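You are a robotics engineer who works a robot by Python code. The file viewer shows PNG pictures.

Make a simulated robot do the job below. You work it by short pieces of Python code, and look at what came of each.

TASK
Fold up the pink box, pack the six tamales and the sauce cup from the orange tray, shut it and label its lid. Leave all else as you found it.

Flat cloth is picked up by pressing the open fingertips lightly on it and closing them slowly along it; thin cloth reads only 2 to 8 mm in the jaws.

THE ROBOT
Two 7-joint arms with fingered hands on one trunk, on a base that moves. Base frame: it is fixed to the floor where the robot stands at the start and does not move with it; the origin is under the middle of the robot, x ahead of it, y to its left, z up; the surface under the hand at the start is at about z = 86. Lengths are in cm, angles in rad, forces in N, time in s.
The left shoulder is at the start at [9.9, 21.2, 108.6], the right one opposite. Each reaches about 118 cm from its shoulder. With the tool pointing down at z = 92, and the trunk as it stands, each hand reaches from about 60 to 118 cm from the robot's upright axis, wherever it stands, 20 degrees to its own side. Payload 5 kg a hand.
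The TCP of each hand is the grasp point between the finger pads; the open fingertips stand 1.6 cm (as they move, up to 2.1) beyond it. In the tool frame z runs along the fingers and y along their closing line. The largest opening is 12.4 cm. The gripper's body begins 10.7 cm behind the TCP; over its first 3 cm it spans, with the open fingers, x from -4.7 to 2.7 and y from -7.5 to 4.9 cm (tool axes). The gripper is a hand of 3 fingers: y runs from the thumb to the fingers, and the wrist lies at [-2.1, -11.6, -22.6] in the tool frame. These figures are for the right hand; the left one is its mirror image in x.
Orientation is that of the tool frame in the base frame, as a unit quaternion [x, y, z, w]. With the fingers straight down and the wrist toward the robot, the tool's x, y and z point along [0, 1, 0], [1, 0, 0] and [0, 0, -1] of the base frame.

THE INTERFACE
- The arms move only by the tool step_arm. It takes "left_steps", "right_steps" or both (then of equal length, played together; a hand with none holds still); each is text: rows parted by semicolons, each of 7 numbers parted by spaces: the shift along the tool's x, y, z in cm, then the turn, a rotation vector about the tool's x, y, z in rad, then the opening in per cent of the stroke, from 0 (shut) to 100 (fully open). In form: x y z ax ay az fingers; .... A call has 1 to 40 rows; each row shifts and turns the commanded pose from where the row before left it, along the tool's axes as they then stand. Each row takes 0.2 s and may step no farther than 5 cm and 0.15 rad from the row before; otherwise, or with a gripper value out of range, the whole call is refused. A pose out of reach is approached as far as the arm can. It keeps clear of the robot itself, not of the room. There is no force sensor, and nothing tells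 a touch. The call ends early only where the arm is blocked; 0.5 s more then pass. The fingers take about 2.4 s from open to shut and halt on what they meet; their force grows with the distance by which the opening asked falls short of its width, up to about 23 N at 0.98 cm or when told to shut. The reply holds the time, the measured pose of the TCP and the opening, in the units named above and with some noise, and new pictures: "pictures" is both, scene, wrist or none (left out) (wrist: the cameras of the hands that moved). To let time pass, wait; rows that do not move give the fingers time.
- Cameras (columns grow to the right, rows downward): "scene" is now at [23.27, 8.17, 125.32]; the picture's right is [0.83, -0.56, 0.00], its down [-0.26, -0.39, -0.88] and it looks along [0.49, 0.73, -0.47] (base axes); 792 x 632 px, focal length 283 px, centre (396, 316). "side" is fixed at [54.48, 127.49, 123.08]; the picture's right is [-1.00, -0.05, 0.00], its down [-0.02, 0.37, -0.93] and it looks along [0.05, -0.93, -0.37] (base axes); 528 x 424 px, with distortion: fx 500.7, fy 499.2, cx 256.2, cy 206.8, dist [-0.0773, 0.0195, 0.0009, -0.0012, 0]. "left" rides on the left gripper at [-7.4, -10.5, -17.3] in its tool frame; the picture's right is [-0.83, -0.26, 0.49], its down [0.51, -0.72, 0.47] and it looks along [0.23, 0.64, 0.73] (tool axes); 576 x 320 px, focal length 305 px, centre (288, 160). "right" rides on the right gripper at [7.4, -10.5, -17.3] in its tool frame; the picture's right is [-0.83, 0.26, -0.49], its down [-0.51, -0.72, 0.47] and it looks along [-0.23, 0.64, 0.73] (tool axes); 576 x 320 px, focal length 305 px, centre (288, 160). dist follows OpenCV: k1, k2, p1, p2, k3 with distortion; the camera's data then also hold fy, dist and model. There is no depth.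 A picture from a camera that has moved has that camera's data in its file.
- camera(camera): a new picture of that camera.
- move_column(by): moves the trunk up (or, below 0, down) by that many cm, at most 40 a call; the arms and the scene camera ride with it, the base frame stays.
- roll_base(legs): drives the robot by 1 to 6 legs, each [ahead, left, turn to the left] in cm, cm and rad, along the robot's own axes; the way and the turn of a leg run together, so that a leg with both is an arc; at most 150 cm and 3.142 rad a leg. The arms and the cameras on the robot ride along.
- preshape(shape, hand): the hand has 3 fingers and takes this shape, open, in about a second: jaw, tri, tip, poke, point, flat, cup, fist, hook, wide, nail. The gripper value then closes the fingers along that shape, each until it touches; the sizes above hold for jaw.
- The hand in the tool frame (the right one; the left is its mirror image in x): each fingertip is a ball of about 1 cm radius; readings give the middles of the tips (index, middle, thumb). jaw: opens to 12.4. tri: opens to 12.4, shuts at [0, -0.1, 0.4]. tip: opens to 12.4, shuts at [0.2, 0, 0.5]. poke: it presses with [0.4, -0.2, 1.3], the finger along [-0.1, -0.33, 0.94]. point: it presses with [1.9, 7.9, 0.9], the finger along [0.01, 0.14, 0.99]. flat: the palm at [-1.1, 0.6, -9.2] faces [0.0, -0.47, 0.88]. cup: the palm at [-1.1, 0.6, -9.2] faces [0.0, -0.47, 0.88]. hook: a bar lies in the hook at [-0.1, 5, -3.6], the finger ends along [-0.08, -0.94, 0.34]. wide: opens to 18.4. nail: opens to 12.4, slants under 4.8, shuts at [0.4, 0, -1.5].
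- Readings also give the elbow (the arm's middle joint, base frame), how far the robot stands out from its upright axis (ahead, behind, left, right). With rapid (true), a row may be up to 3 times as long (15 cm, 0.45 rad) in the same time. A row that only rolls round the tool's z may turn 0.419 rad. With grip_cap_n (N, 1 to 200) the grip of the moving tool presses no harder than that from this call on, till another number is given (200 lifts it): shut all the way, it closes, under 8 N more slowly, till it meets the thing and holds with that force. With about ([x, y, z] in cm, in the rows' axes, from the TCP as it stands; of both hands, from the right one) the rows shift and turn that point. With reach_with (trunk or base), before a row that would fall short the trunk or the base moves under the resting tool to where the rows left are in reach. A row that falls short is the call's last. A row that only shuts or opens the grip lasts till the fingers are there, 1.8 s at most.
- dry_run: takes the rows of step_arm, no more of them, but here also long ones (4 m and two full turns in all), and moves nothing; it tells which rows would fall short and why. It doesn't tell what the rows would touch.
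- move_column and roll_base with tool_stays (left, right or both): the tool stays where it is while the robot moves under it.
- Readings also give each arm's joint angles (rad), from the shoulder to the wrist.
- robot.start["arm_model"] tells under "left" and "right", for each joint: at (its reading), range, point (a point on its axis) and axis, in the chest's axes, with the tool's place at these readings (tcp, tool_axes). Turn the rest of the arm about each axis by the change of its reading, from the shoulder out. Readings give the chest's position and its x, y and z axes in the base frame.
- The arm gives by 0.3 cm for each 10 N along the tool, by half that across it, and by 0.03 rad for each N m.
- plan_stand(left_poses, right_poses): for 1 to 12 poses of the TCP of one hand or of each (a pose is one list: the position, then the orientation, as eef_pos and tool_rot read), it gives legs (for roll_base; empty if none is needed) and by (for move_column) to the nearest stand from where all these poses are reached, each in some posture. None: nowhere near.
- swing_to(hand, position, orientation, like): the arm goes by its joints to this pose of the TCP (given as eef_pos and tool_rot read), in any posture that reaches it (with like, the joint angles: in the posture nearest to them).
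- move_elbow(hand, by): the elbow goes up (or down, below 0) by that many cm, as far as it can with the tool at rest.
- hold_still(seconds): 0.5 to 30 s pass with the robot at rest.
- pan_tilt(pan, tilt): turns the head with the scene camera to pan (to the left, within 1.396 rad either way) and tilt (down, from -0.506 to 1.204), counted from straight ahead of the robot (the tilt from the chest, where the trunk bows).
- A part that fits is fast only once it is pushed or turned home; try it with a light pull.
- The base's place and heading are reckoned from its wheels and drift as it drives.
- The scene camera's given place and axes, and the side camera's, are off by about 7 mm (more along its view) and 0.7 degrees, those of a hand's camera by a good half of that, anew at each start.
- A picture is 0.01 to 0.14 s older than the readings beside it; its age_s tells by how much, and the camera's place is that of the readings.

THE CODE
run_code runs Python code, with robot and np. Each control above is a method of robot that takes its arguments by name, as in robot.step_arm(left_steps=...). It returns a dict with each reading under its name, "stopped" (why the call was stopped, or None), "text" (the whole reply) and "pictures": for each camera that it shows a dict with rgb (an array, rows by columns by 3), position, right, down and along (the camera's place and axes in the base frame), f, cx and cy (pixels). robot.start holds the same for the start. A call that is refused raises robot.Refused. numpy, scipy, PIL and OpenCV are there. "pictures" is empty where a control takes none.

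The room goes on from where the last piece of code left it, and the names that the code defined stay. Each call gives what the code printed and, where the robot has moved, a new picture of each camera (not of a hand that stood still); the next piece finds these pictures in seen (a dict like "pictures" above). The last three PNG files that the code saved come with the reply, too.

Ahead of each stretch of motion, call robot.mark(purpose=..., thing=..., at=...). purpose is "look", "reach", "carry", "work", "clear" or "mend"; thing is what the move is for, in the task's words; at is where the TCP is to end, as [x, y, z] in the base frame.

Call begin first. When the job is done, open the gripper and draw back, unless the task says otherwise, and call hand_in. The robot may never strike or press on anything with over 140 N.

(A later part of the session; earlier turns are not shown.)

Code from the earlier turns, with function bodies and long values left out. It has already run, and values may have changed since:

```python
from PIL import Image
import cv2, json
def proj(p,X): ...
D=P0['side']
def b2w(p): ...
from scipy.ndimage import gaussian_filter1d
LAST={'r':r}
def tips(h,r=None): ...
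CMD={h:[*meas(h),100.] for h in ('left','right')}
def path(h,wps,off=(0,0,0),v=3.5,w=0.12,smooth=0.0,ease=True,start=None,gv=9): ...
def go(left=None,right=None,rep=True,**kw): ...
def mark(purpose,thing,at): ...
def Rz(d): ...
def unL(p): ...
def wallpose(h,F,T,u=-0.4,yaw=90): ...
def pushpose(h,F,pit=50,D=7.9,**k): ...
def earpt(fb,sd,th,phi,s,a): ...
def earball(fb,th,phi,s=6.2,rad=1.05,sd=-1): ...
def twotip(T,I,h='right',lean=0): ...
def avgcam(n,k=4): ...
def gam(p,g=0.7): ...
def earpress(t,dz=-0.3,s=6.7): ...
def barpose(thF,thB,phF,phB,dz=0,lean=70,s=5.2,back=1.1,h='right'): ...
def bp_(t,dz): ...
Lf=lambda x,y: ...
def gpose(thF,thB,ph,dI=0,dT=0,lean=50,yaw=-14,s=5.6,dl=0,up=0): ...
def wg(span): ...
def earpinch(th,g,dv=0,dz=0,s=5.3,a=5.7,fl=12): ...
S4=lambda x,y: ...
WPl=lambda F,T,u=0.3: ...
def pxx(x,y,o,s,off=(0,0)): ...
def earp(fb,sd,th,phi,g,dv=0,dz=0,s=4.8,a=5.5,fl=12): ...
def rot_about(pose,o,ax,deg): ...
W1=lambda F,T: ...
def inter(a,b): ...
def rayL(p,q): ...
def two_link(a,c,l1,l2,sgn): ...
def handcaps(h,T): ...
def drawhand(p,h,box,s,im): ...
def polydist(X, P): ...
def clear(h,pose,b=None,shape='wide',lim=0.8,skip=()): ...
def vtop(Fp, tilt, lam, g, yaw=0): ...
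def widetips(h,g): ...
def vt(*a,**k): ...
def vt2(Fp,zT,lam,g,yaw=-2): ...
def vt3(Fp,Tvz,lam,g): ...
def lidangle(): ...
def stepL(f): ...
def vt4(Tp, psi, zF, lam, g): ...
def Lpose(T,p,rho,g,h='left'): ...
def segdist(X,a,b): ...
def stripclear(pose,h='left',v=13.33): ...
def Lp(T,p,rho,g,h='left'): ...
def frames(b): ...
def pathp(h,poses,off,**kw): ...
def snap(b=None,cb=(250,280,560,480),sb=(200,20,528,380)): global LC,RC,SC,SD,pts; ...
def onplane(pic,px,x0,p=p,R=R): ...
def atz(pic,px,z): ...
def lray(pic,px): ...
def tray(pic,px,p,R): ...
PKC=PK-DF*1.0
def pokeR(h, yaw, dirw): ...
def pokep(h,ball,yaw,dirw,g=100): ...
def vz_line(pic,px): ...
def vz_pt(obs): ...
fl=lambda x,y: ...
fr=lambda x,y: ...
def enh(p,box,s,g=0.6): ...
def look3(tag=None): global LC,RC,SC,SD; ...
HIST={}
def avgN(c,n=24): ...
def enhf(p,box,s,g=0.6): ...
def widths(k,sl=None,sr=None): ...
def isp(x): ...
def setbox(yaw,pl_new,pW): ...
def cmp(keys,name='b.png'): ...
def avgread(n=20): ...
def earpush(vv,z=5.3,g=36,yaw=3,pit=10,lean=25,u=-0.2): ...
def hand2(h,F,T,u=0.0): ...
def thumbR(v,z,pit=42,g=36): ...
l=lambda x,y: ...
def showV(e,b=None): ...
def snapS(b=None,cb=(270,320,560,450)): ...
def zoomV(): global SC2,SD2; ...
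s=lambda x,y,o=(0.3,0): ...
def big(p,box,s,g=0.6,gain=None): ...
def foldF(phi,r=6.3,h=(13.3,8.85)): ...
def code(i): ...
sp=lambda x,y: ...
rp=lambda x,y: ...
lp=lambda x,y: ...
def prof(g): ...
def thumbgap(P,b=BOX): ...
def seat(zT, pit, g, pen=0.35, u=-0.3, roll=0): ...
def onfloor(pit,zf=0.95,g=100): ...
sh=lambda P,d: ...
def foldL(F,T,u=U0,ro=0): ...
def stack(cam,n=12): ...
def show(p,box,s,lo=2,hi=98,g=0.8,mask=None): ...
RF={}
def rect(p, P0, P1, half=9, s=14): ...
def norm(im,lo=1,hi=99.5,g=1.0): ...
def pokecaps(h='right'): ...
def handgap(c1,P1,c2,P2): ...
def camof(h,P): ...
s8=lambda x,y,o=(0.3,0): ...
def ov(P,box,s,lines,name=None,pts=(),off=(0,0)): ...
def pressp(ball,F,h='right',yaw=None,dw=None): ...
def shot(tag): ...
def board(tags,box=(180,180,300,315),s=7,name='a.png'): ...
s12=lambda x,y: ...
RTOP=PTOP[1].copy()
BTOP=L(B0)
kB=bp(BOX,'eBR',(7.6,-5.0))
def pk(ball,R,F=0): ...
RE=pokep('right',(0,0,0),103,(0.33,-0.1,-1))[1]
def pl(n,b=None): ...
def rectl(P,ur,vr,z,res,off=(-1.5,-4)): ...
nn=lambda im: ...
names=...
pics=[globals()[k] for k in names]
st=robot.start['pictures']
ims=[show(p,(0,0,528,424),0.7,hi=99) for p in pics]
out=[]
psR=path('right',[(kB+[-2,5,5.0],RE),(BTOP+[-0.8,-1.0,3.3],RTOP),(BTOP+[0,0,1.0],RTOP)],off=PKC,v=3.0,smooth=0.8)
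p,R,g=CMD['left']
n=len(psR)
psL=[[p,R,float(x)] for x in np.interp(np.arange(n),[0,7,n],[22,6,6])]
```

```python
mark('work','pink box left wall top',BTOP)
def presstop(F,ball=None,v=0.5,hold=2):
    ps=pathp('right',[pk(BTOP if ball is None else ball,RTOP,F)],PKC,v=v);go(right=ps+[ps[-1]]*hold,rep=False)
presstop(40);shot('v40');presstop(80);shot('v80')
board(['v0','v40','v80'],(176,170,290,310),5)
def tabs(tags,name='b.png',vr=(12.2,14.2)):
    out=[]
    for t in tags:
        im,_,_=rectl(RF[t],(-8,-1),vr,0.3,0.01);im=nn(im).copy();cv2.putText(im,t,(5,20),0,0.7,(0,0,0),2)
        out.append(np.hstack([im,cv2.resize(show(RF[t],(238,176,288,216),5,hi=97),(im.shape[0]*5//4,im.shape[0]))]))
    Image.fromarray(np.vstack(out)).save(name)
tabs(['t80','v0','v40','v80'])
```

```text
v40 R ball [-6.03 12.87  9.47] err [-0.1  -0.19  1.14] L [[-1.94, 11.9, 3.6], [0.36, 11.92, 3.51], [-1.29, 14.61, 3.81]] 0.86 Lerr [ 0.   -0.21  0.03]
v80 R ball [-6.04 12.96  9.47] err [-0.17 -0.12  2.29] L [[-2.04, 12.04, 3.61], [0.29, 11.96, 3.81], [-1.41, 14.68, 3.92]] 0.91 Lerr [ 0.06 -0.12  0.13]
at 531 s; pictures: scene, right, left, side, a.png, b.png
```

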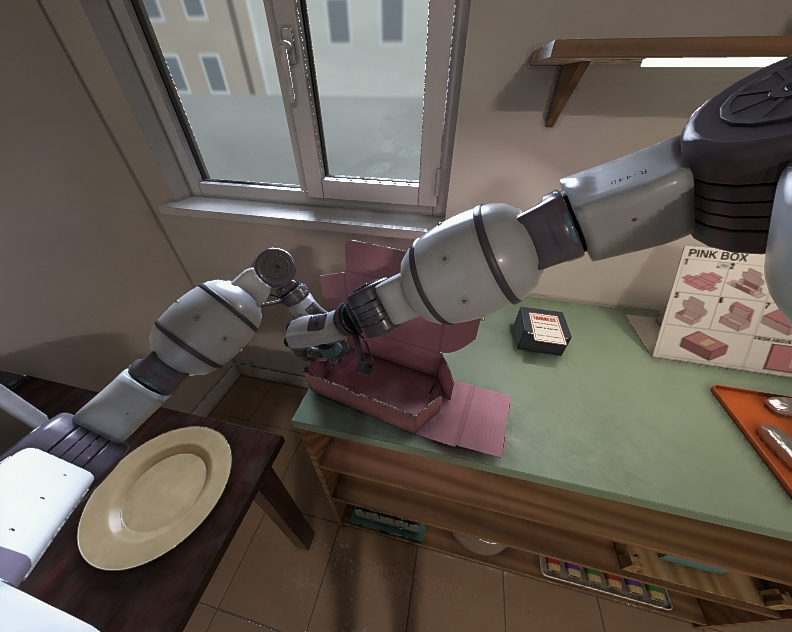

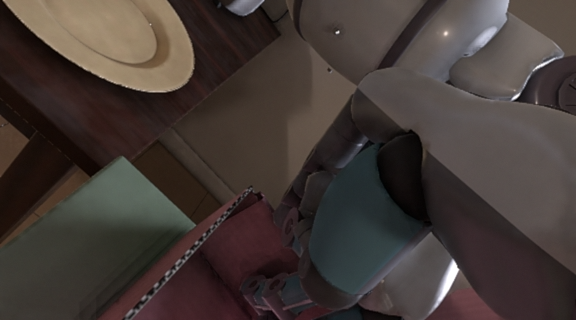

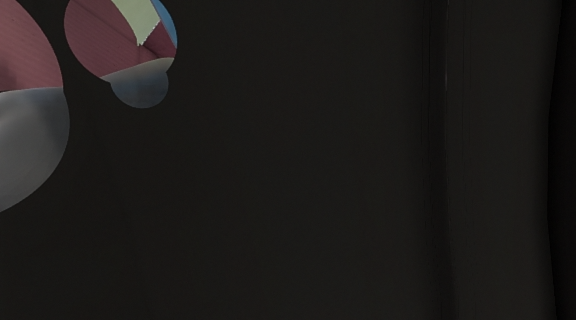

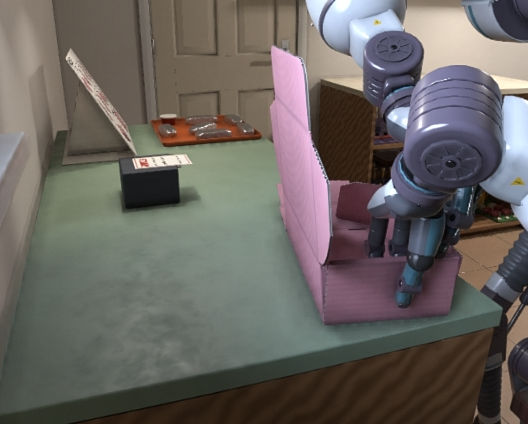

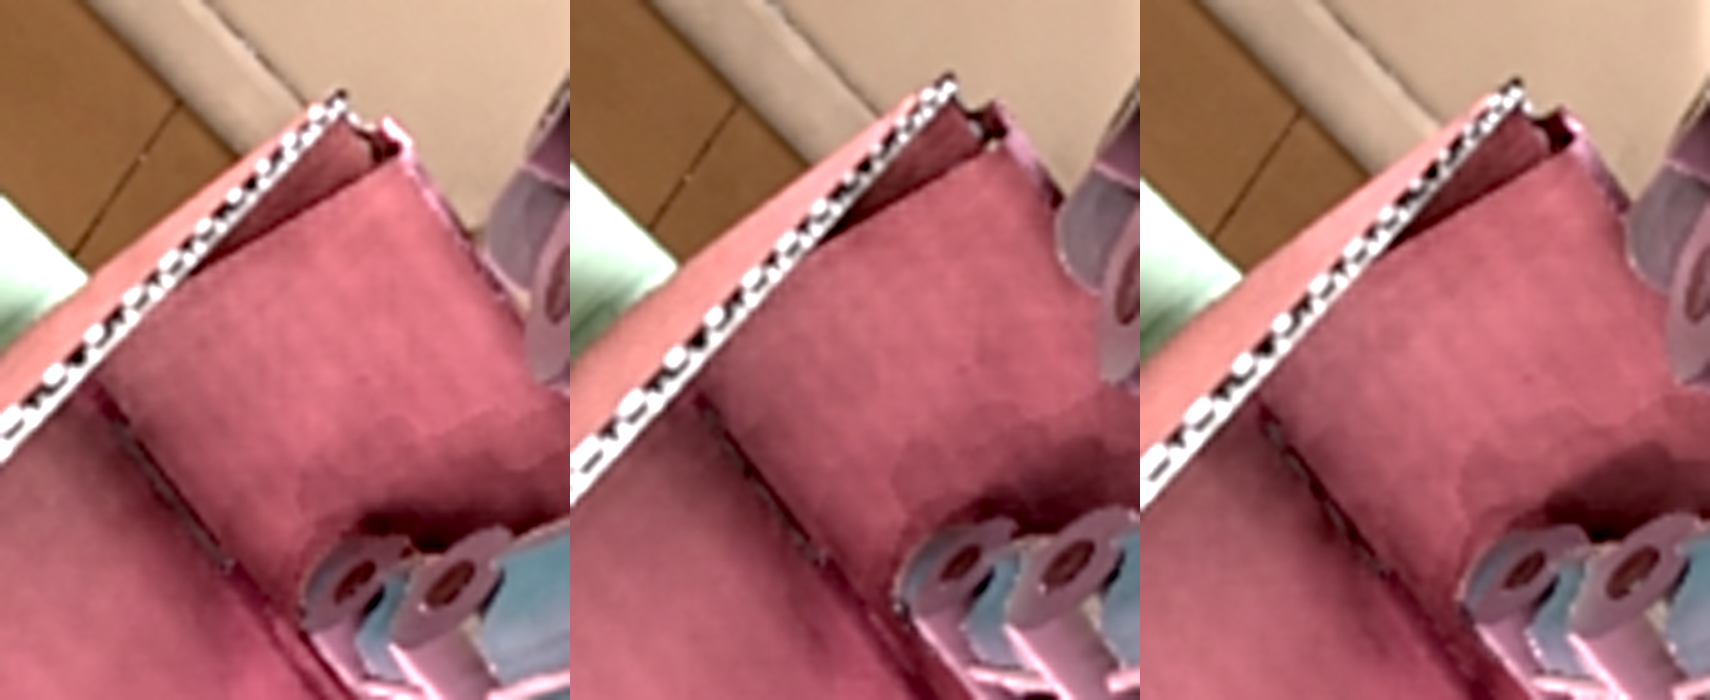

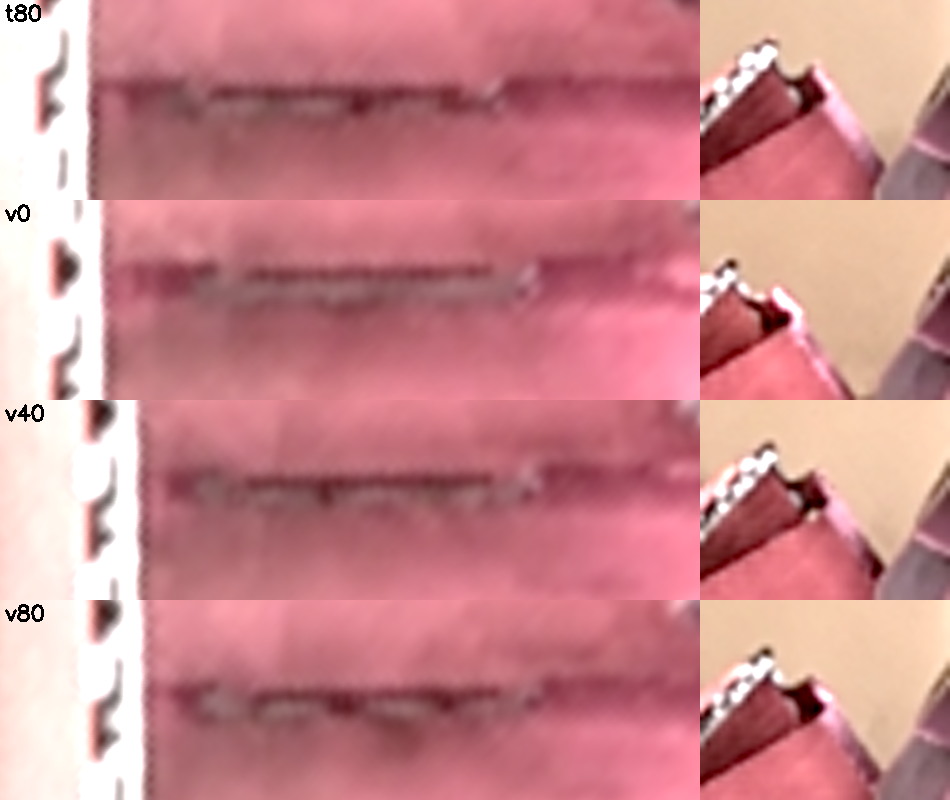

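```python
def prof(t,zones):
    im,U,V=rectl(RF[t],(-8,-1),(12.0,14.2),0.3,0.01);return [im[:,(U>a)&(U<b)].mean(1) for a,b in zones],V
tags=['h','q20','q50','s6','s3','s0','t50','t80','u6','v0','v40','v80']
W_=1500;img=np.full((len(tags)*130,W_,3),255,np.uint8)
for i,t in enumerate(tags):
    (a,b),V=prof(t,[(-5.2,-3.5),(-2.45,-1.7)])
    # reference: darkest point of the tab line
    k=np.argmin(gaussian_filter1d(a[:,1],2));v0=V[k]
    for pr,x0 in ((a,0),(b,750)):
        mx=pr[:,0].max()
        for c,col in enumerate([(255,0,0),(0,160,0),(0,0,255)]):
            q=np.c_[x0+420+(V-v0)*500,i*130+128-pr[:,c]/mx*125*(1 if c==0 else 1.6)];q=q[(q[:,0]>x0)&(q[:,0]<x0+740)]
            cv2.polylines(img,[(q*8).astype(np.int32)],False,col,1,cv2.LINE_AA,3)
        for dv in np.arange(-0.8,0.61,0.1): cv2.line(img,(int(x0+420+dv*500),i*130),(int(x0+420+dv*500),i*130+129),(0,0,0) if abs(dv)<0.01 else (215,215,215),1)
    cv2.putText(img,'%s %.2f'%(t,v0),(5,i*130+120),0,0.6,(0,0,0),2)
Image.fromarray(img).save('a.png')
```

```text
at 531 s; pictures: a.png
```

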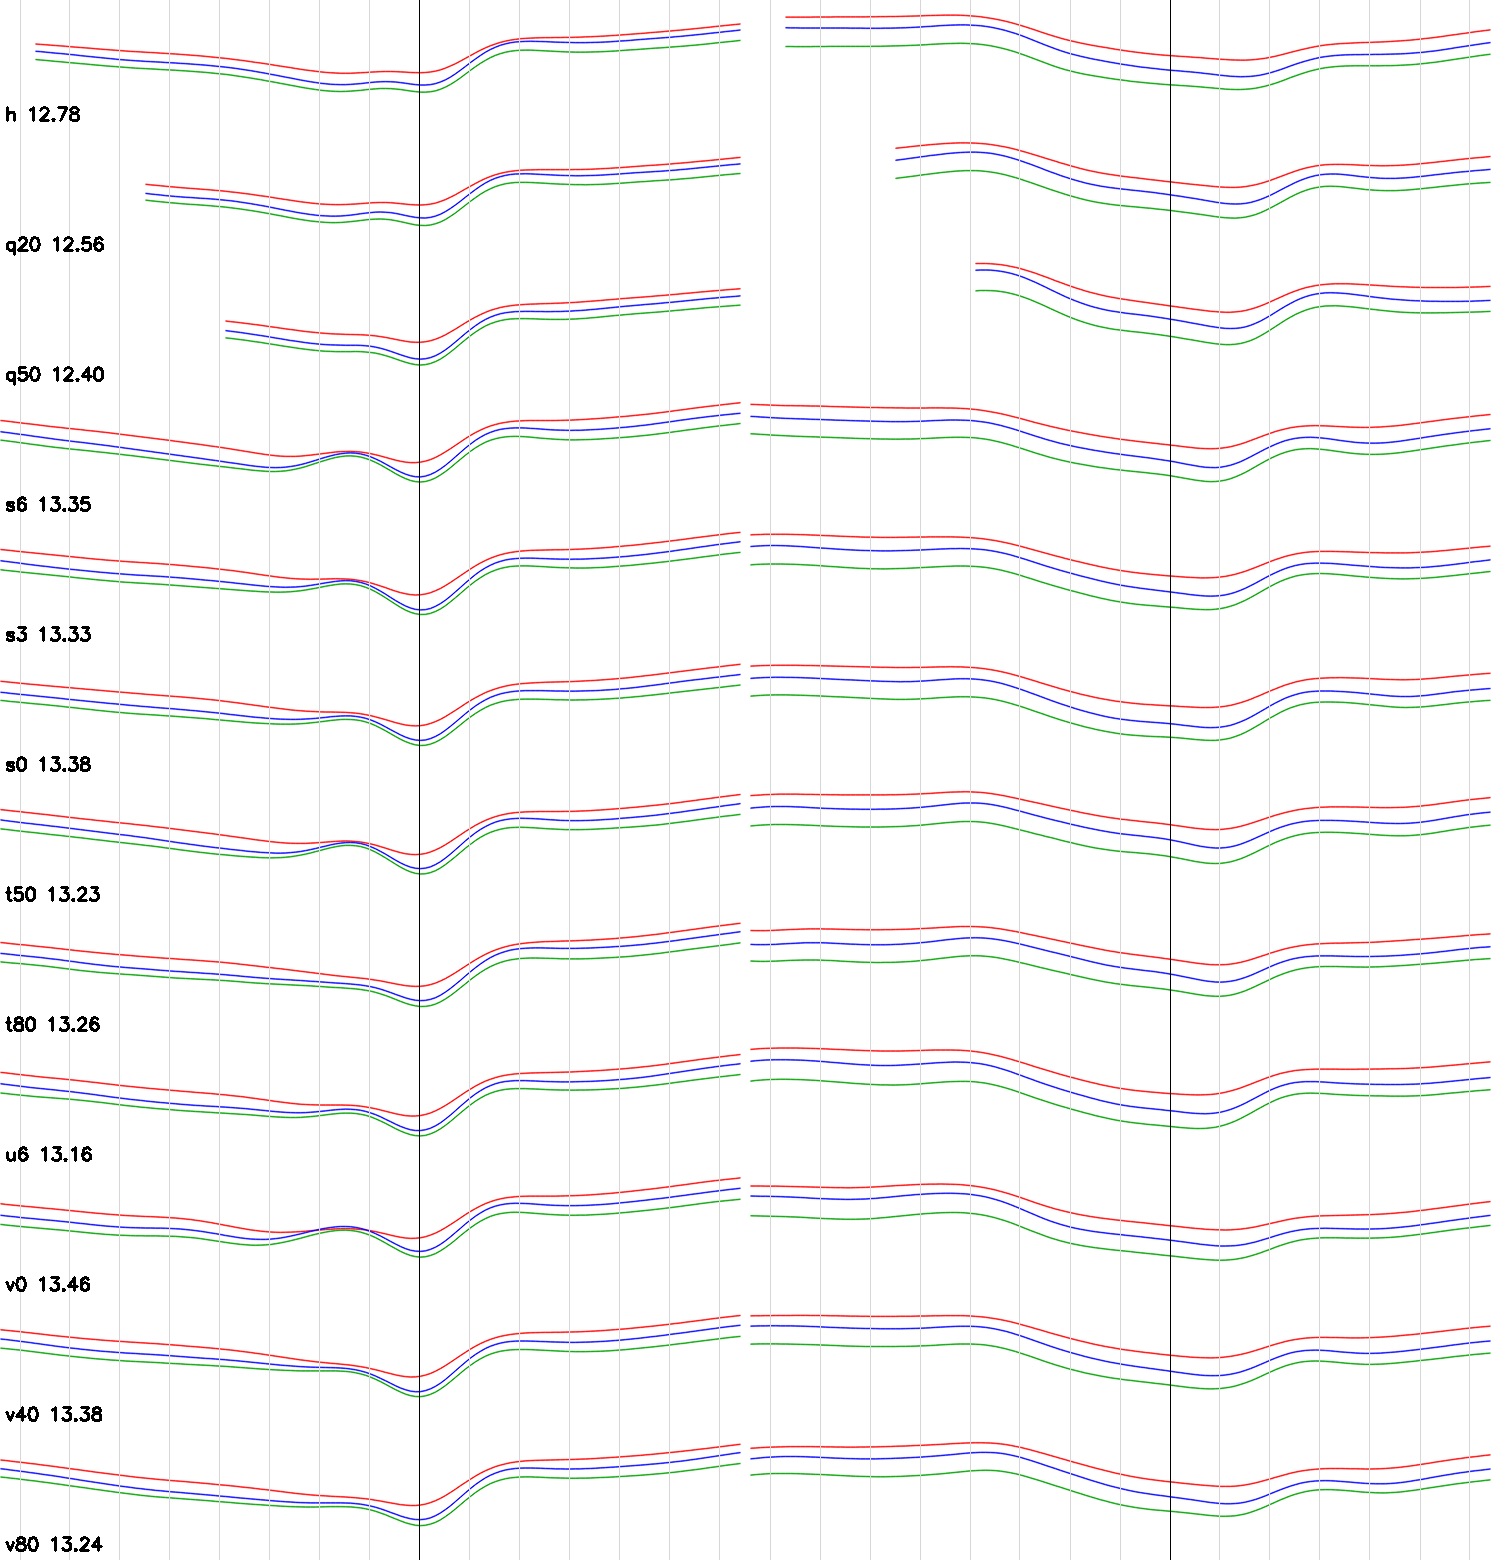

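```python
outs=[]
for t in ('e0','e1','e2'):
    im,U,V=rectl(RF[t],(-9.5,3),(-25.5,-19.5),1.3,0.0125);g=im.mean(2);g=g/ (cv2.GaussianBlur(g,(0,0),40)+1)
    outs.append(np.clip((g-0.9)/0.2*255,0,255).astype(np.uint8))
    pr=g[:,(U>-5)&(U<0)].mean(1);print(t,[(round(float(v),2),round(float(p),3)) for v,p in zip(V[::6],pr[::6]) if -23.8<v<-21])
Image.fromarray(np.vstack(outs)).save('a.png')
Image.fromarray(np.hstack([show(RF[t],(240,178,280,215),16,hi=97,g=0.6) for t in ('v0','v80')])).save('b.png')
```

```text
e0 [(-21.07, 0.969), (-21.15, 0.955), (-21.22, 0.941), (-21.3, 0.956), (-21.37, 0.974), (-21.45, 0.981), (-21.52, 0.988), (-21.6, 0.986), (-21.67, 0.976), (-21.75, 0.965), (-21.82, 0.933), (-21.9, 0.932), (-21.97, 0.942), (-22.05, 0.958), (-22.12, 0.982), (-22.2, 1.002), (-22.27, 1.017), (-22.35, 1.028), (-22.42, 1.021), (-22.5, 1.009), (-22.57, 0.998), (-22.65, 0.991), (-22.72, 0.99), (-22.8, 0.996), (-22.87, 1.003), (-22.95, 1.008), (-23.02, 1.008), (-23.1, 1.003), (-23.17, 0.994), (-23.25, 0.985), (-23.32, 0.978), (-23.4, 0.979), (-23.47, 0.986), (-23.55, 0.996), (-23.62, 1.006), (-23.7, 1.011), (-23.77, 1.009)]
e1 [(-21.07, 1.003), (-21.15, 0.989), (-21.22, 0.979), (-21.3, 0.971), (-21.37, 0.958), (-21.45, 0.943), (-21.52, 0.958), (-21.6, 0.976), (-21.67, 0.983), (-21.75, 0.99), (-21.82, 0.99), (-21.9, 0.98), (-21.97, 0.969), (-22.05, 0.94), (-22.12, 0.933), (-22.2, 0.943), (-22.27, 0.954), (-22.35, 0.977), (-22.42, 0.997), (-22.5, 1.014), (-22.57, 1.026), (-22.65, 1.025), (-22.72, 1.014), (-22.8, 1.002), (-22.87, 0.993), (-22.95, 0.991), (-23.02, 0.995), (-23.1, 1.003), (-23.17, 1.008), (-23.25, 1.009), (-23.32, 1.005), (-23.4, 0.997), (-23.47, 0.987), (-23.55, 0.979), (-23.62, 0.976), (-23.7, 0.982), (-23.77, 0.991)]
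e2 [(-21.07, 0.998), (-21.15, 0.985), (-21.22, 0.976), (-21.3, 0.969), (-21.37, 0.956), (-21.45, 0.941), (-21.52, 0.957), (-21.6, 0.974), (-21.67, 0.981), (-21.75, 0.987), (-21.82, 0.987), (-21.9, 0.977), (-21.97, 0.967), (-22.05, 0.938), (-22.12, 0.929), (-22.2, 0.94), (-22.27, 0.951), (-22.35, 0.973), (-22.42, 0.997), (-22.5, 1.015), (-22.57, 1.029), (-22.65, 1.032), (-22.72, 1.02), (-22.8, 1.007), (-22.87, 0.996), (-22.95, 0.991), (-23.02, 0.993), (-23.1, 0.999), (-23.17, 1.006), (-23.25, 1.008), (-23.32, 1.006), (-23.4, 0.999), (-23.47, 0.991), (-23.55, 0.983), (-23.62, 0.979), (-23.7, 0.983), (-23.77, 0.993)]
at 531 s; pictures: a.png, b.png
```

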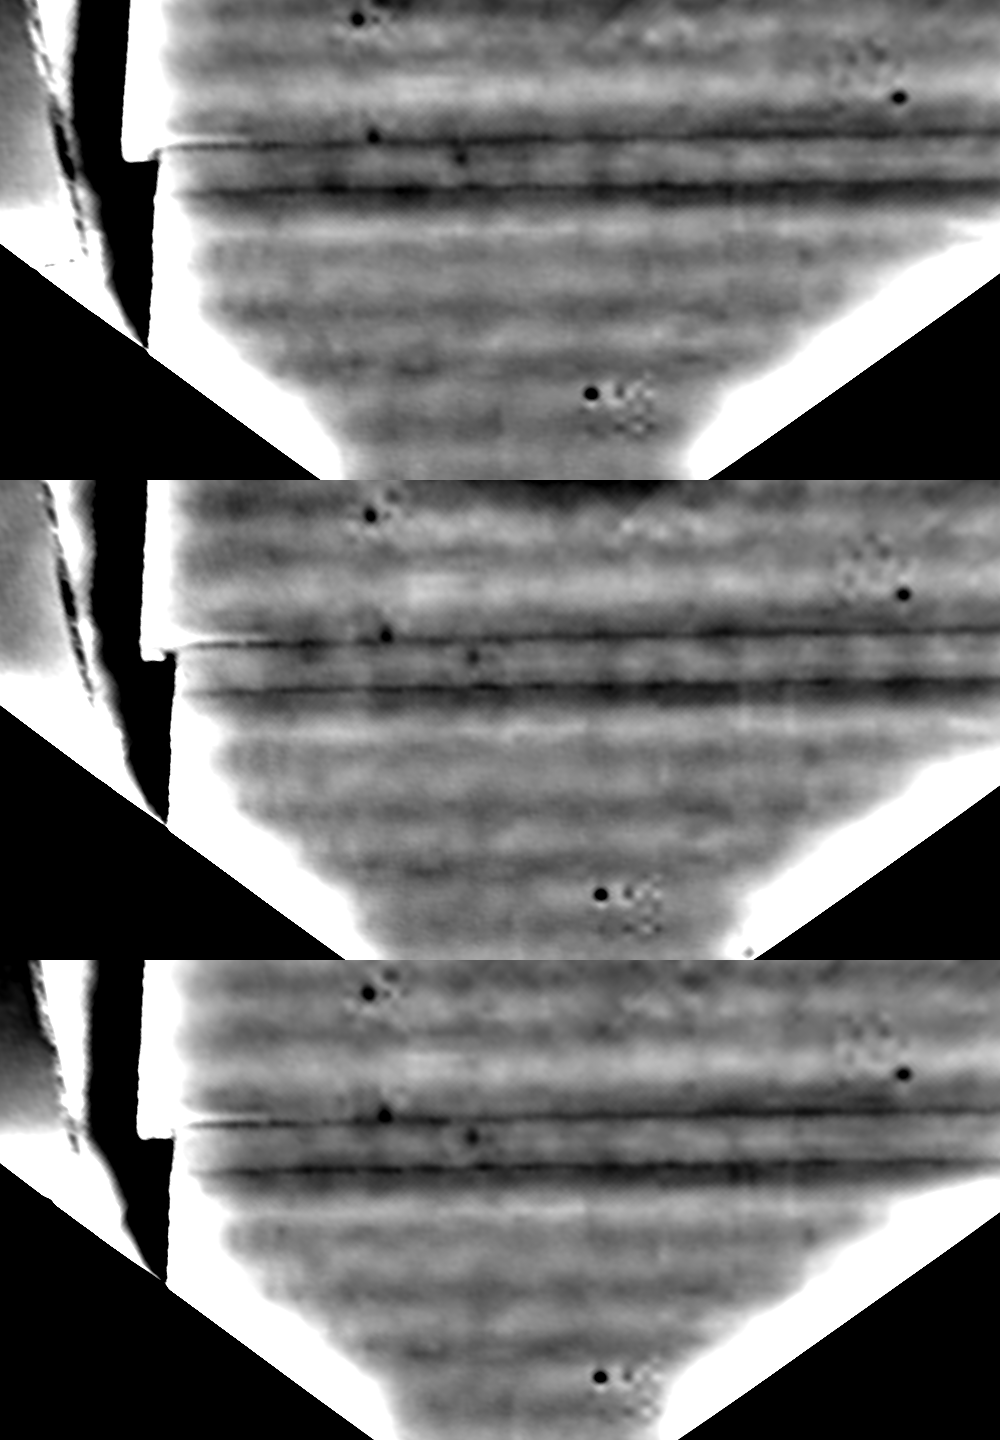

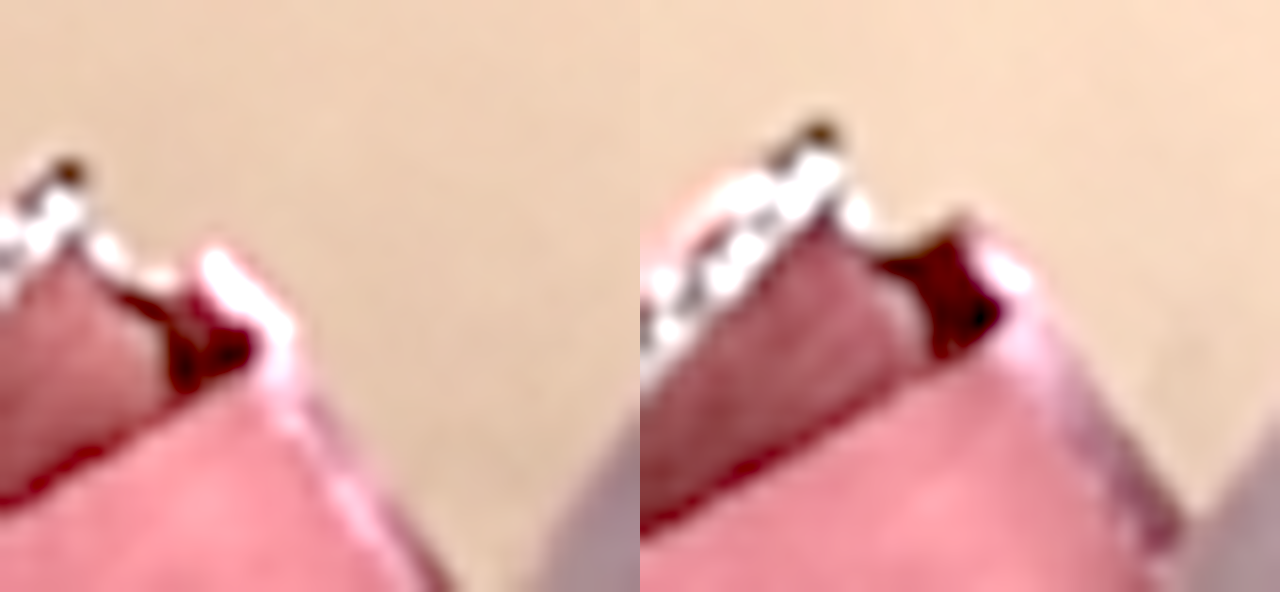

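```python
outs=[]
for t in ('e2','e3','e4'):
    im,U,V=rectl(RF[t],(-10,7),(9.5,17.5),0.3,0.014);outs.append((np.clip(im/np.percentile(im,80)*0.8,0,1)*255).astype(np.uint8))
Image.fromarray(np.vstack(outs)).save('a.png')
Image.fromarray(np.hstack([show(RF[t],(268,24,308,60),13,hi=97,g=0.6) for t in ('e2','e3','e4')])).save('b.png')
```

```text
at 531 s; pictures: a.png, b.png
```

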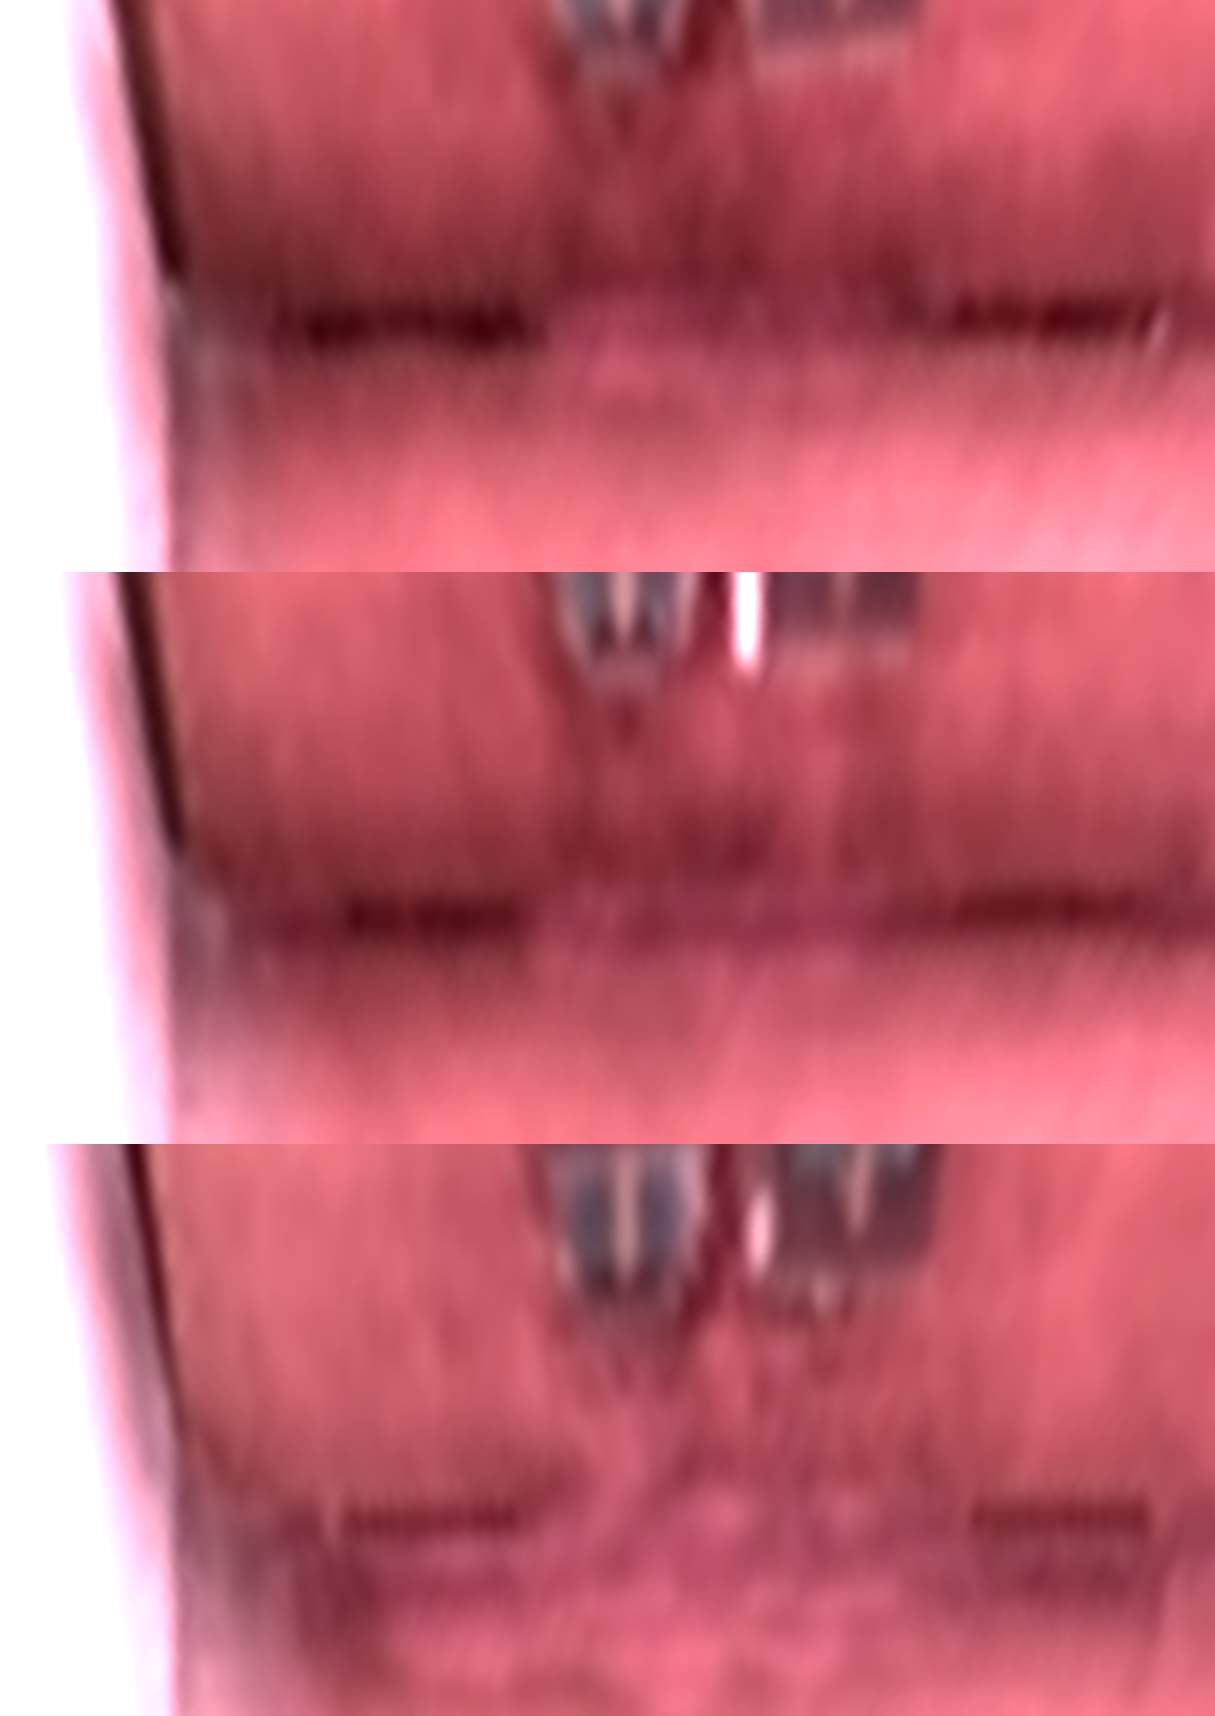

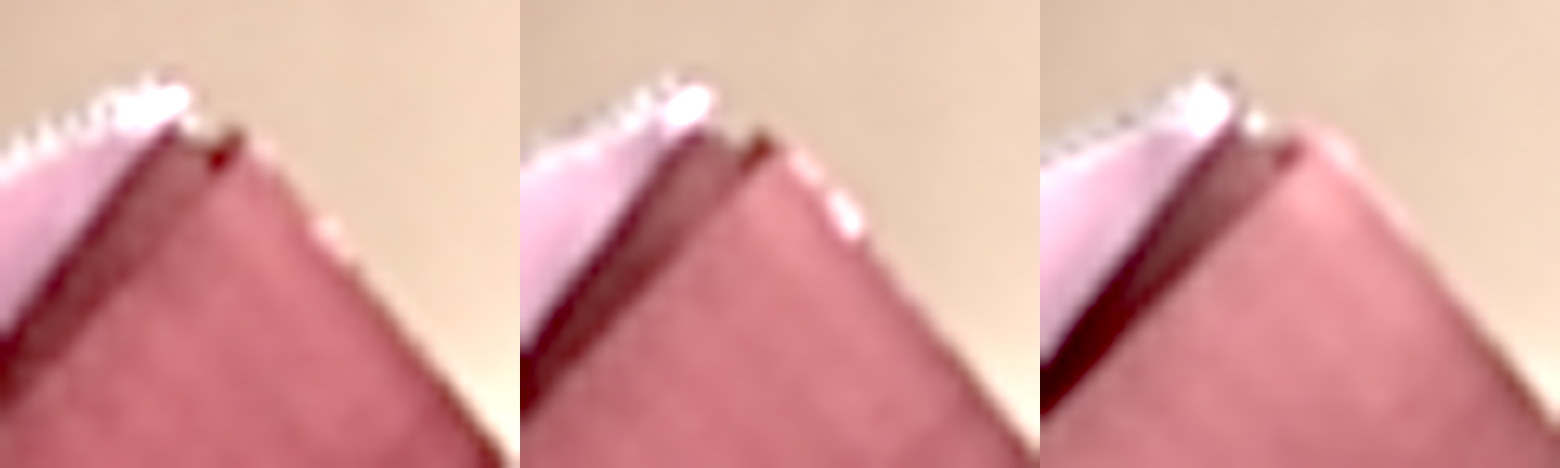

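```python
def rectw(P,o,yaw,ur,vr,z,res):
    U,V=np.meshgrid(np.arange(*ur,res),np.arange(vr[1],vr[0],-res))
    X=np.stack([U,V,np.full_like(U,z)],-1).reshape(-1,3)@Rz(yaw).T+np.array([o[0],o[1],0])
    q=proj(P,b2w(X))
    return cv2.remap(P['rgb'].astype(np.float32),q[:,0].reshape(U.shape).astype(np.float32),q[:,1].reshape(U.shape).astype(np.float32),cv2.INTER_CUBIC),U[0],V[:,0]
c1=atz(D,pxx(20,270,(290,255),10),0.3);c2=atz(D,pxx(1052,113,(290,255),10),0.3);print(c1,c2,np.linalg.norm(c1-c2))
yw=np.degrees(np.arctan2(*(c1-c2)[[1,0]]));o=(c1+c2)/2
im,U,V=rectw(D,o,yw,(-18,18),(-3,20),0.3,0.022)
g=im.mean(2);out=np.clip((im-im.min())/(np.percentile(im,99)-im.min()),0,1)**2
out=(out*255).astype(np.uint8).copy()
for v in range(-2,20): 
    y=int((20-v)/0.022);cv2.line(out,(0,y),(30,y),(255,255,0),1);cv2.putText(out,str(v),(32,y+5),0,0.5,(255,255,0),1)
Image.fromarray(out).save('a.png')
for zn in ((-1.5,1.5),(3.3,5),(-5,-3.3)):
    pr=g[:,(U>zn[0])&(U<zn[1])].mean(1)
    for a,b in ((-1,1.0),(7.6,10),(16.2,18.4)): print(zn,[(round(float(v),2),int(p)) for v,p in zip(V[::4],pr[::4]) if a<v<b][::-1])
```

```text
[ 8.35 14.15  0.3 ] [-8.58 14.14  0.3 ] 16.926739538748805
(-1.5, 1.5) [(-0.94, 155), (-0.86, 155), (-0.77, 155), (-0.68, 154), (-0.59, 153), (-0.5, 152), (-0.42, 151), (-0.33, 150), (-0.24, 149), (-0.15, 147), (-0.06, 144), (0.02, 142), (0.11, 141), (0.2, 141), (0.29, 143), (0.38, 145), (0.46, 148), (0.55, 152), (0.64, 154), (0.73, 157), (0.82, 158), (0.9, 159), (0.99, 158)]
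(-1.5, 1.5) [(7.68, 159), (7.77, 161), (7.86, 161), (7.94, 159), (8.03, 156), (8.12, 152), (8.21, 148), (8.3, 145), (8.38, 143), (8.47, 142), (8.56, 142), (8.65, 144), (8.74, 146), (8.82, 147), (8.91, 146), (9.0, 145), (9.09, 143), (9.18, 142), (9.26, 142), (9.35, 145), (9.44, 149), (9.53, 154), (9.62, 159), (9.7, 162), (9.79, 163), (9.88, 162), (9.97, 161)]
(-1.5, 1.5) [(16.22, 166), (16.3, 165), (16.39, 166), (16.48, 167), (16.57, 169), (16.66, 170), (16.74, 170), (16.83, 169), (16.92, 168), (17.01, 168), (17.1, 170), (17.18, 172), (17.27, 163), (17.36, 136), (17.45, 98), (17.54, 69), (17.62, 54), (17.71, 47), (17.8, 44), (17.89, 44), (17.98, 45), (18.06, 46), (18.15, 45), (18.24, 42), (18.33, 35)]
(3.3, 5) [(-0.94, 141), (-0.86, 127), (-0.77, 107), (-0.68, 86), (-0.59, 71), (-0.5, 67), (-0.42, 75), (-0.33, 91), (-0.24, 109), (-0.15, 123), (-0.06, 131), (0.02, 134), (0.11, 134), (0.2, 132), (0.29, 131), (0.38, 132), (0.46, 135), (0.55, 138), (0.64, 141), (0.73, 145), (0.82, 147), (0.9, 149), (0.99, 149)]
(3.3, 5) [(7.68, 153), (7.77, 155), (7.86, 155), (7.94, 154), (8.03, 152), (8.12, 148), (8.21, 144), (8.3, 141), (8.38, 138), (8.47, 136), (8.56, 136), (8.65, 138), (8.74, 141), (8.82, 142), (8.91, 142), (9.0, 141), (9.09, 139), (9.18, 137), (9.26, 136), (9.35, 138), (9.44, 141), (9.53, 145), (9.62, 150), (9.7, 154), (9.79, 156), (9.88, 156), (9.97, 155)]
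(3.3, 5) [(16.22, 158), (16.3, 157), (16.39, 158), (16.48, 159), (16.57, 161), (16.66, 162), (16.74, 163), (16.83, 162), (16.92, 162), (17.01, 161), (17.1, 161), (17.18, 163), (17.27, 167), (17.36, 160), (17.45, 137), (17.54, 120), (17.62, 120), (17.71, 112), (17.8, 84), (17.89, 60), (17.98, 50), (18.06, 46), (18.15, 45), (18.24, 46), (18.33, 44)]
(-5, -3.3) [(-0.94, 136), (-0.86, 116), (-0.77, 94), (-0.68, 78), (-0.59, 72), (-0.5, 78), (-0.42, 93), (-0.33, 112), (-0.24, 128), (-0.15, 139), (-0.06, 144), (0.02, 144), (0.11, 142), (0.2, 142), (0.29, 143), (0.38, 145), (0.46, 148), (0.55, 151), (0.64, 154), (0.73, 156), (0.82, 157), (0.9, 157), (0.99, 156)]
(-5, -3.3) [(7.68, 166), (7.77, 167), (7.86, 166), (7.94, 164), (8.03, 161), (8.12, 157), (8.21, 153), (8.3, 150), (8.38, 148), (8.47, 148), (8.56, 149), (8.65, 150), (8.74, 152), (8.82, 152), (8.91, 151), (9.0, 149), (9.09, 148), (9.18, 147), (9.26, 148), (9.35, 151), (9.44, 155), (9.53, 159), (9.62, 163), (9.7, 166), (9.79, 166), (9.88, 166), (9.97, 165)]
(-5, -3.3) [(16.22, 166), (16.3, 166), (16.39, 167), (16.48, 169), (16.57, 171), (16.66, 171), (16.74, 170), (16.83, 170), (16.92, 169), (17.01, 168), (17.1, 169), (17.18, 172), (17.27, 173), (17.36, 163), (17.45, 140), (17.54, 119), (17.62, 111), (17.71, 101), (17.8, 80), (17.89, 62), (17.98, 53), (18.06, 47), (18.15, 39), (18.24, 33), (18.33, 33)]
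at 531 s; pictures: a.png
```

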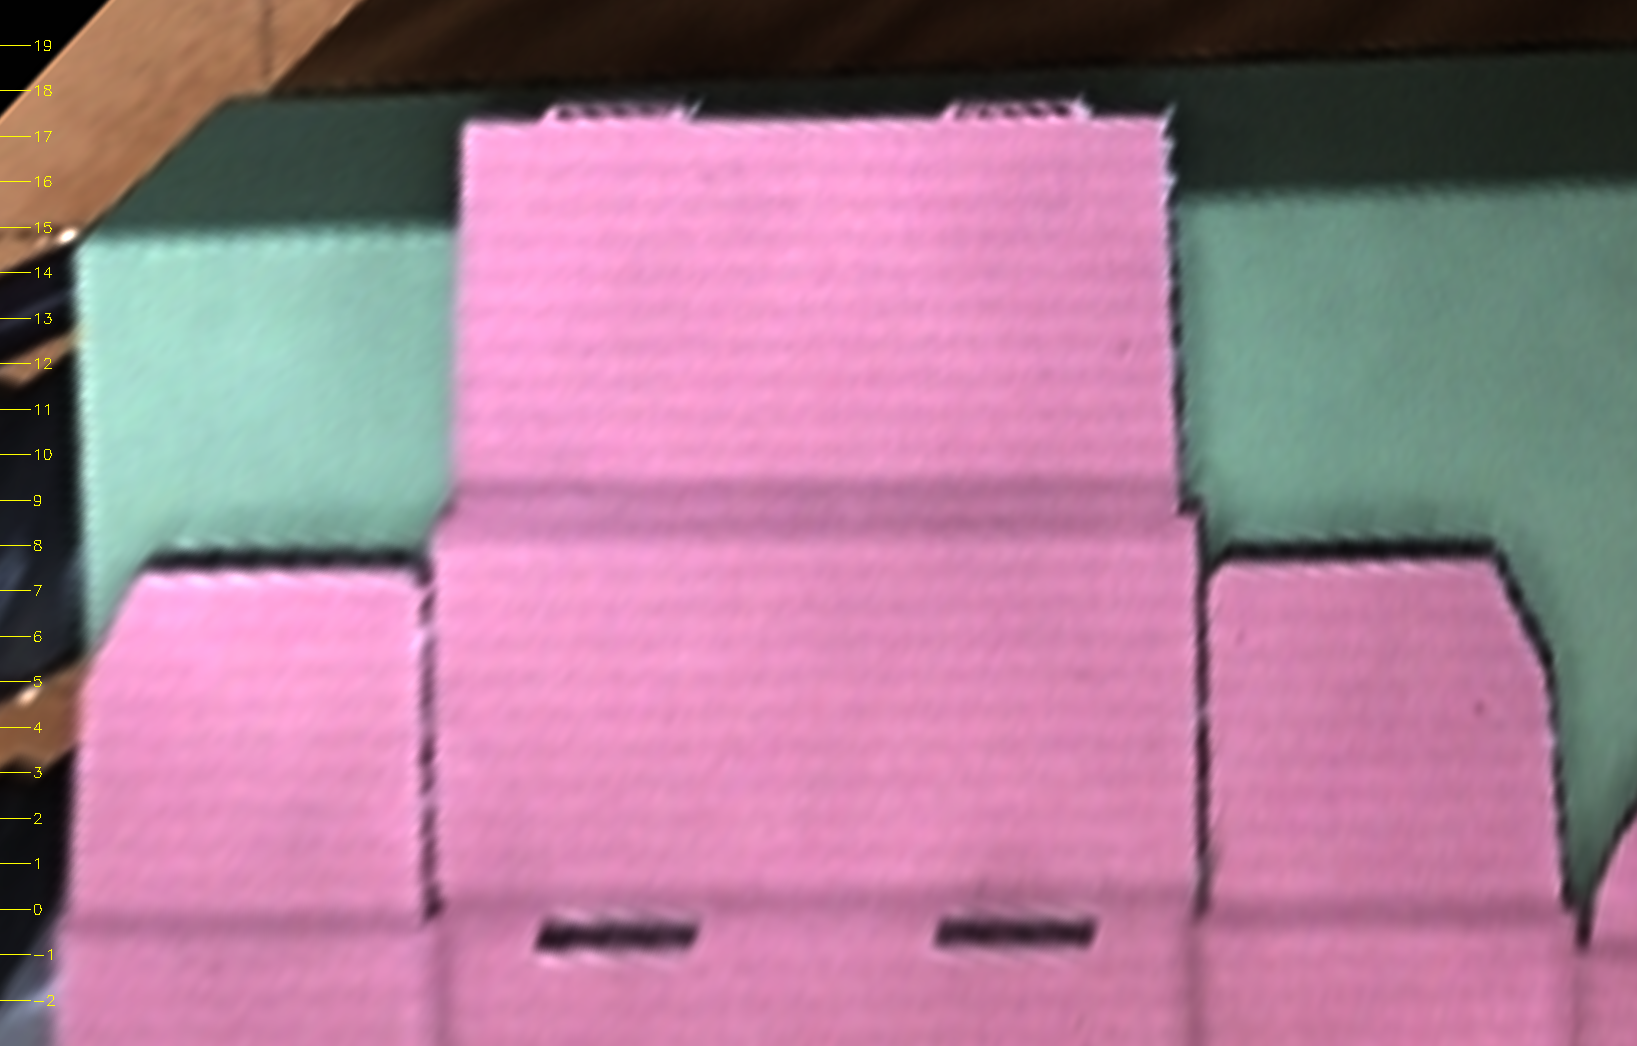

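```python
p,R,g=CMD['left']
mark('work','pink box left tabs',BTOP)
psR=pathp('right',[pk(BTOP,RTOP,45)],PKC,v=0.4)
go(left=[[p,R,9],[p,R,12],[p,R,14],[p,R,14]],right=psR,rep=False);shot('w45')
for F in (30,20,12):
    presstop(F,v=0.12,hold=1);shot('w%d'%F)
tabs(['v80','w45','w30','w20','w12'],vr=(11.8,14.0))
```

```text
w45 R ball [-6.01 12.99  9.46] err [ 0.01 -0.1   1.21] L [[-1.98, 11.57, 3.45], [0.45, 11.68, 3.59], [-1.42, 15.38, 3.86]] 1.87 Lerr [ 0.08 -0.    0.01]
w30 R ball [-6.09 12.86  9.52] err [-0.08 -0.26  0.85] L [[-1.76, 11.68, 3.42], [0.66, 11.79, 3.56], [-1.2, 15.49, 3.83]] 1.87 Lerr [ 0.32  0.06 -0.02]
w20 R ball [-6.01 13.06  9.51] err [0.07 0.04 0.65] L [[-1.76, 11.71, 3.37], [0.67, 11.82, 3.51], [-1.2, 15.52, 3.78]] 1.87 Lerr [ 0.33  0.09 -0.07]
w12 R ball [-6.06 12.19  9.51] err [ 0.1  -0.06  0.4 ] L [[-1.7, 11.42, 3.49], [0.78, 11.58, 3.44], [-1.18, 15.44, 3.78]] 1.9 Lerr [ 0.33  0.02 -0.06]
at 538 s; pictures: scene, left, side, b.png
```

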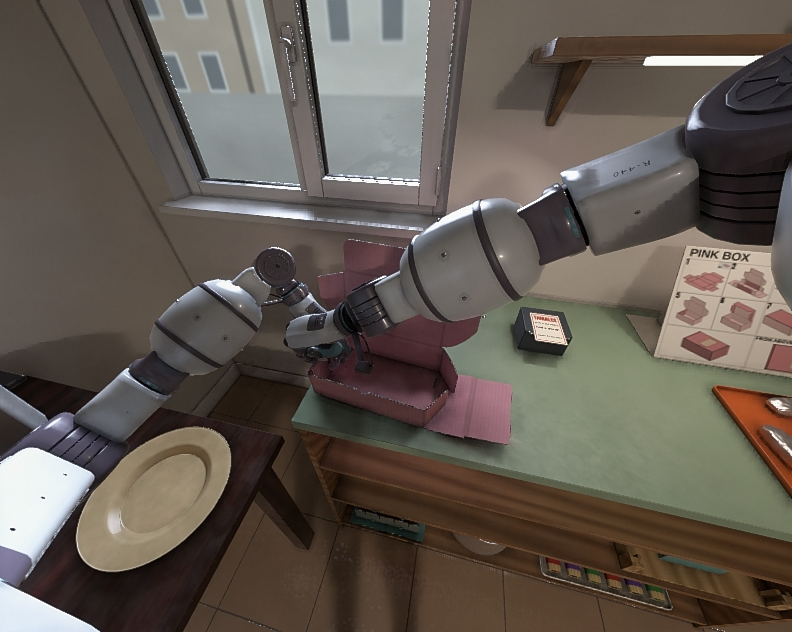

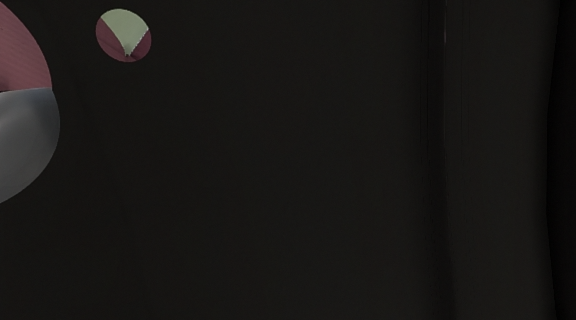

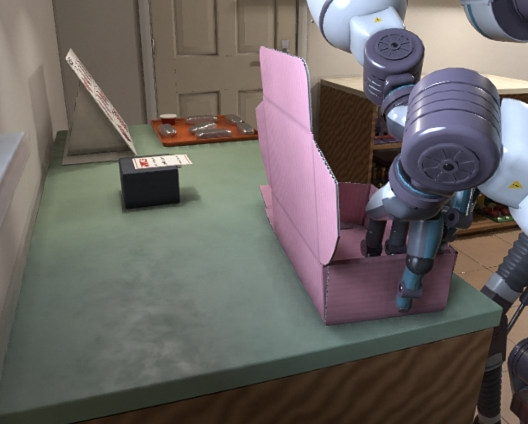

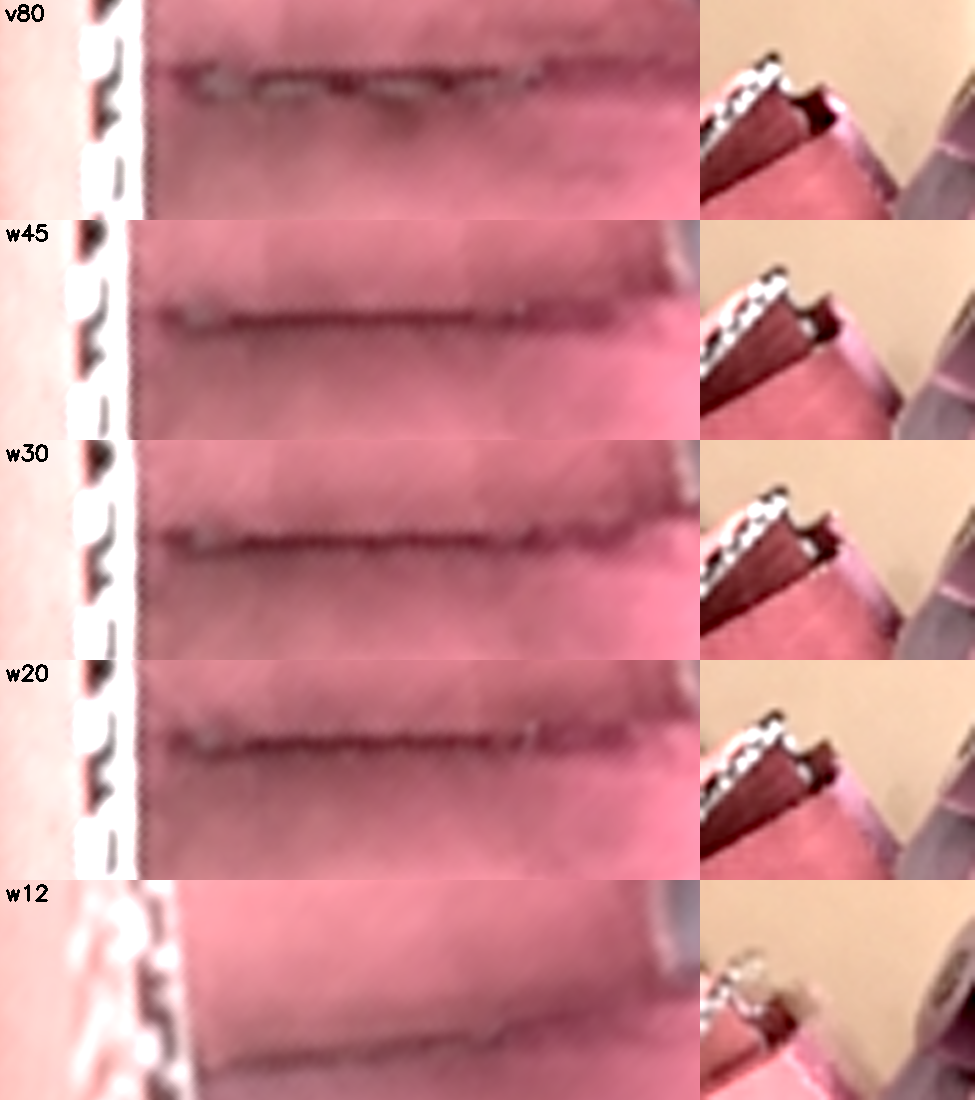

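```python
LAST['r']=robot.camera(camera='right') if False else LAST['r']
RF['w12b']=stack('right',16);RF['w12b']['r']=LAST['r']
board(['w20','w12b'],(176,170,300,320),6)
SDw=stack('side',12);SCw=stack('scene',10)
Image.fromarray(show(SDw,(300,215,480,335),6,hi=99)).save('b.png')
ov(SCw,(295,325,525,460),6,[pl('eFR'),pl('eBR'),pl('F'),pl('floor')],name='c.png',off=(0.3,0))
print(LAST['r']['right_fingertips'],RF['w20']['r']['right_fingertips'],LAST['r']['right_gripper_width'])
```

```text
[[0.7, -0.52, 0.21], [-1.3, -0.45, -5.65], [0.76, -0.5, -5.03]] [[0.41, 0.12, 0.47], [-1.3, -0.45, -5.65], [0.79, -0.4, -5.02]] 0.02
at 538 s; pictures: a.png, b.png, c.png
```

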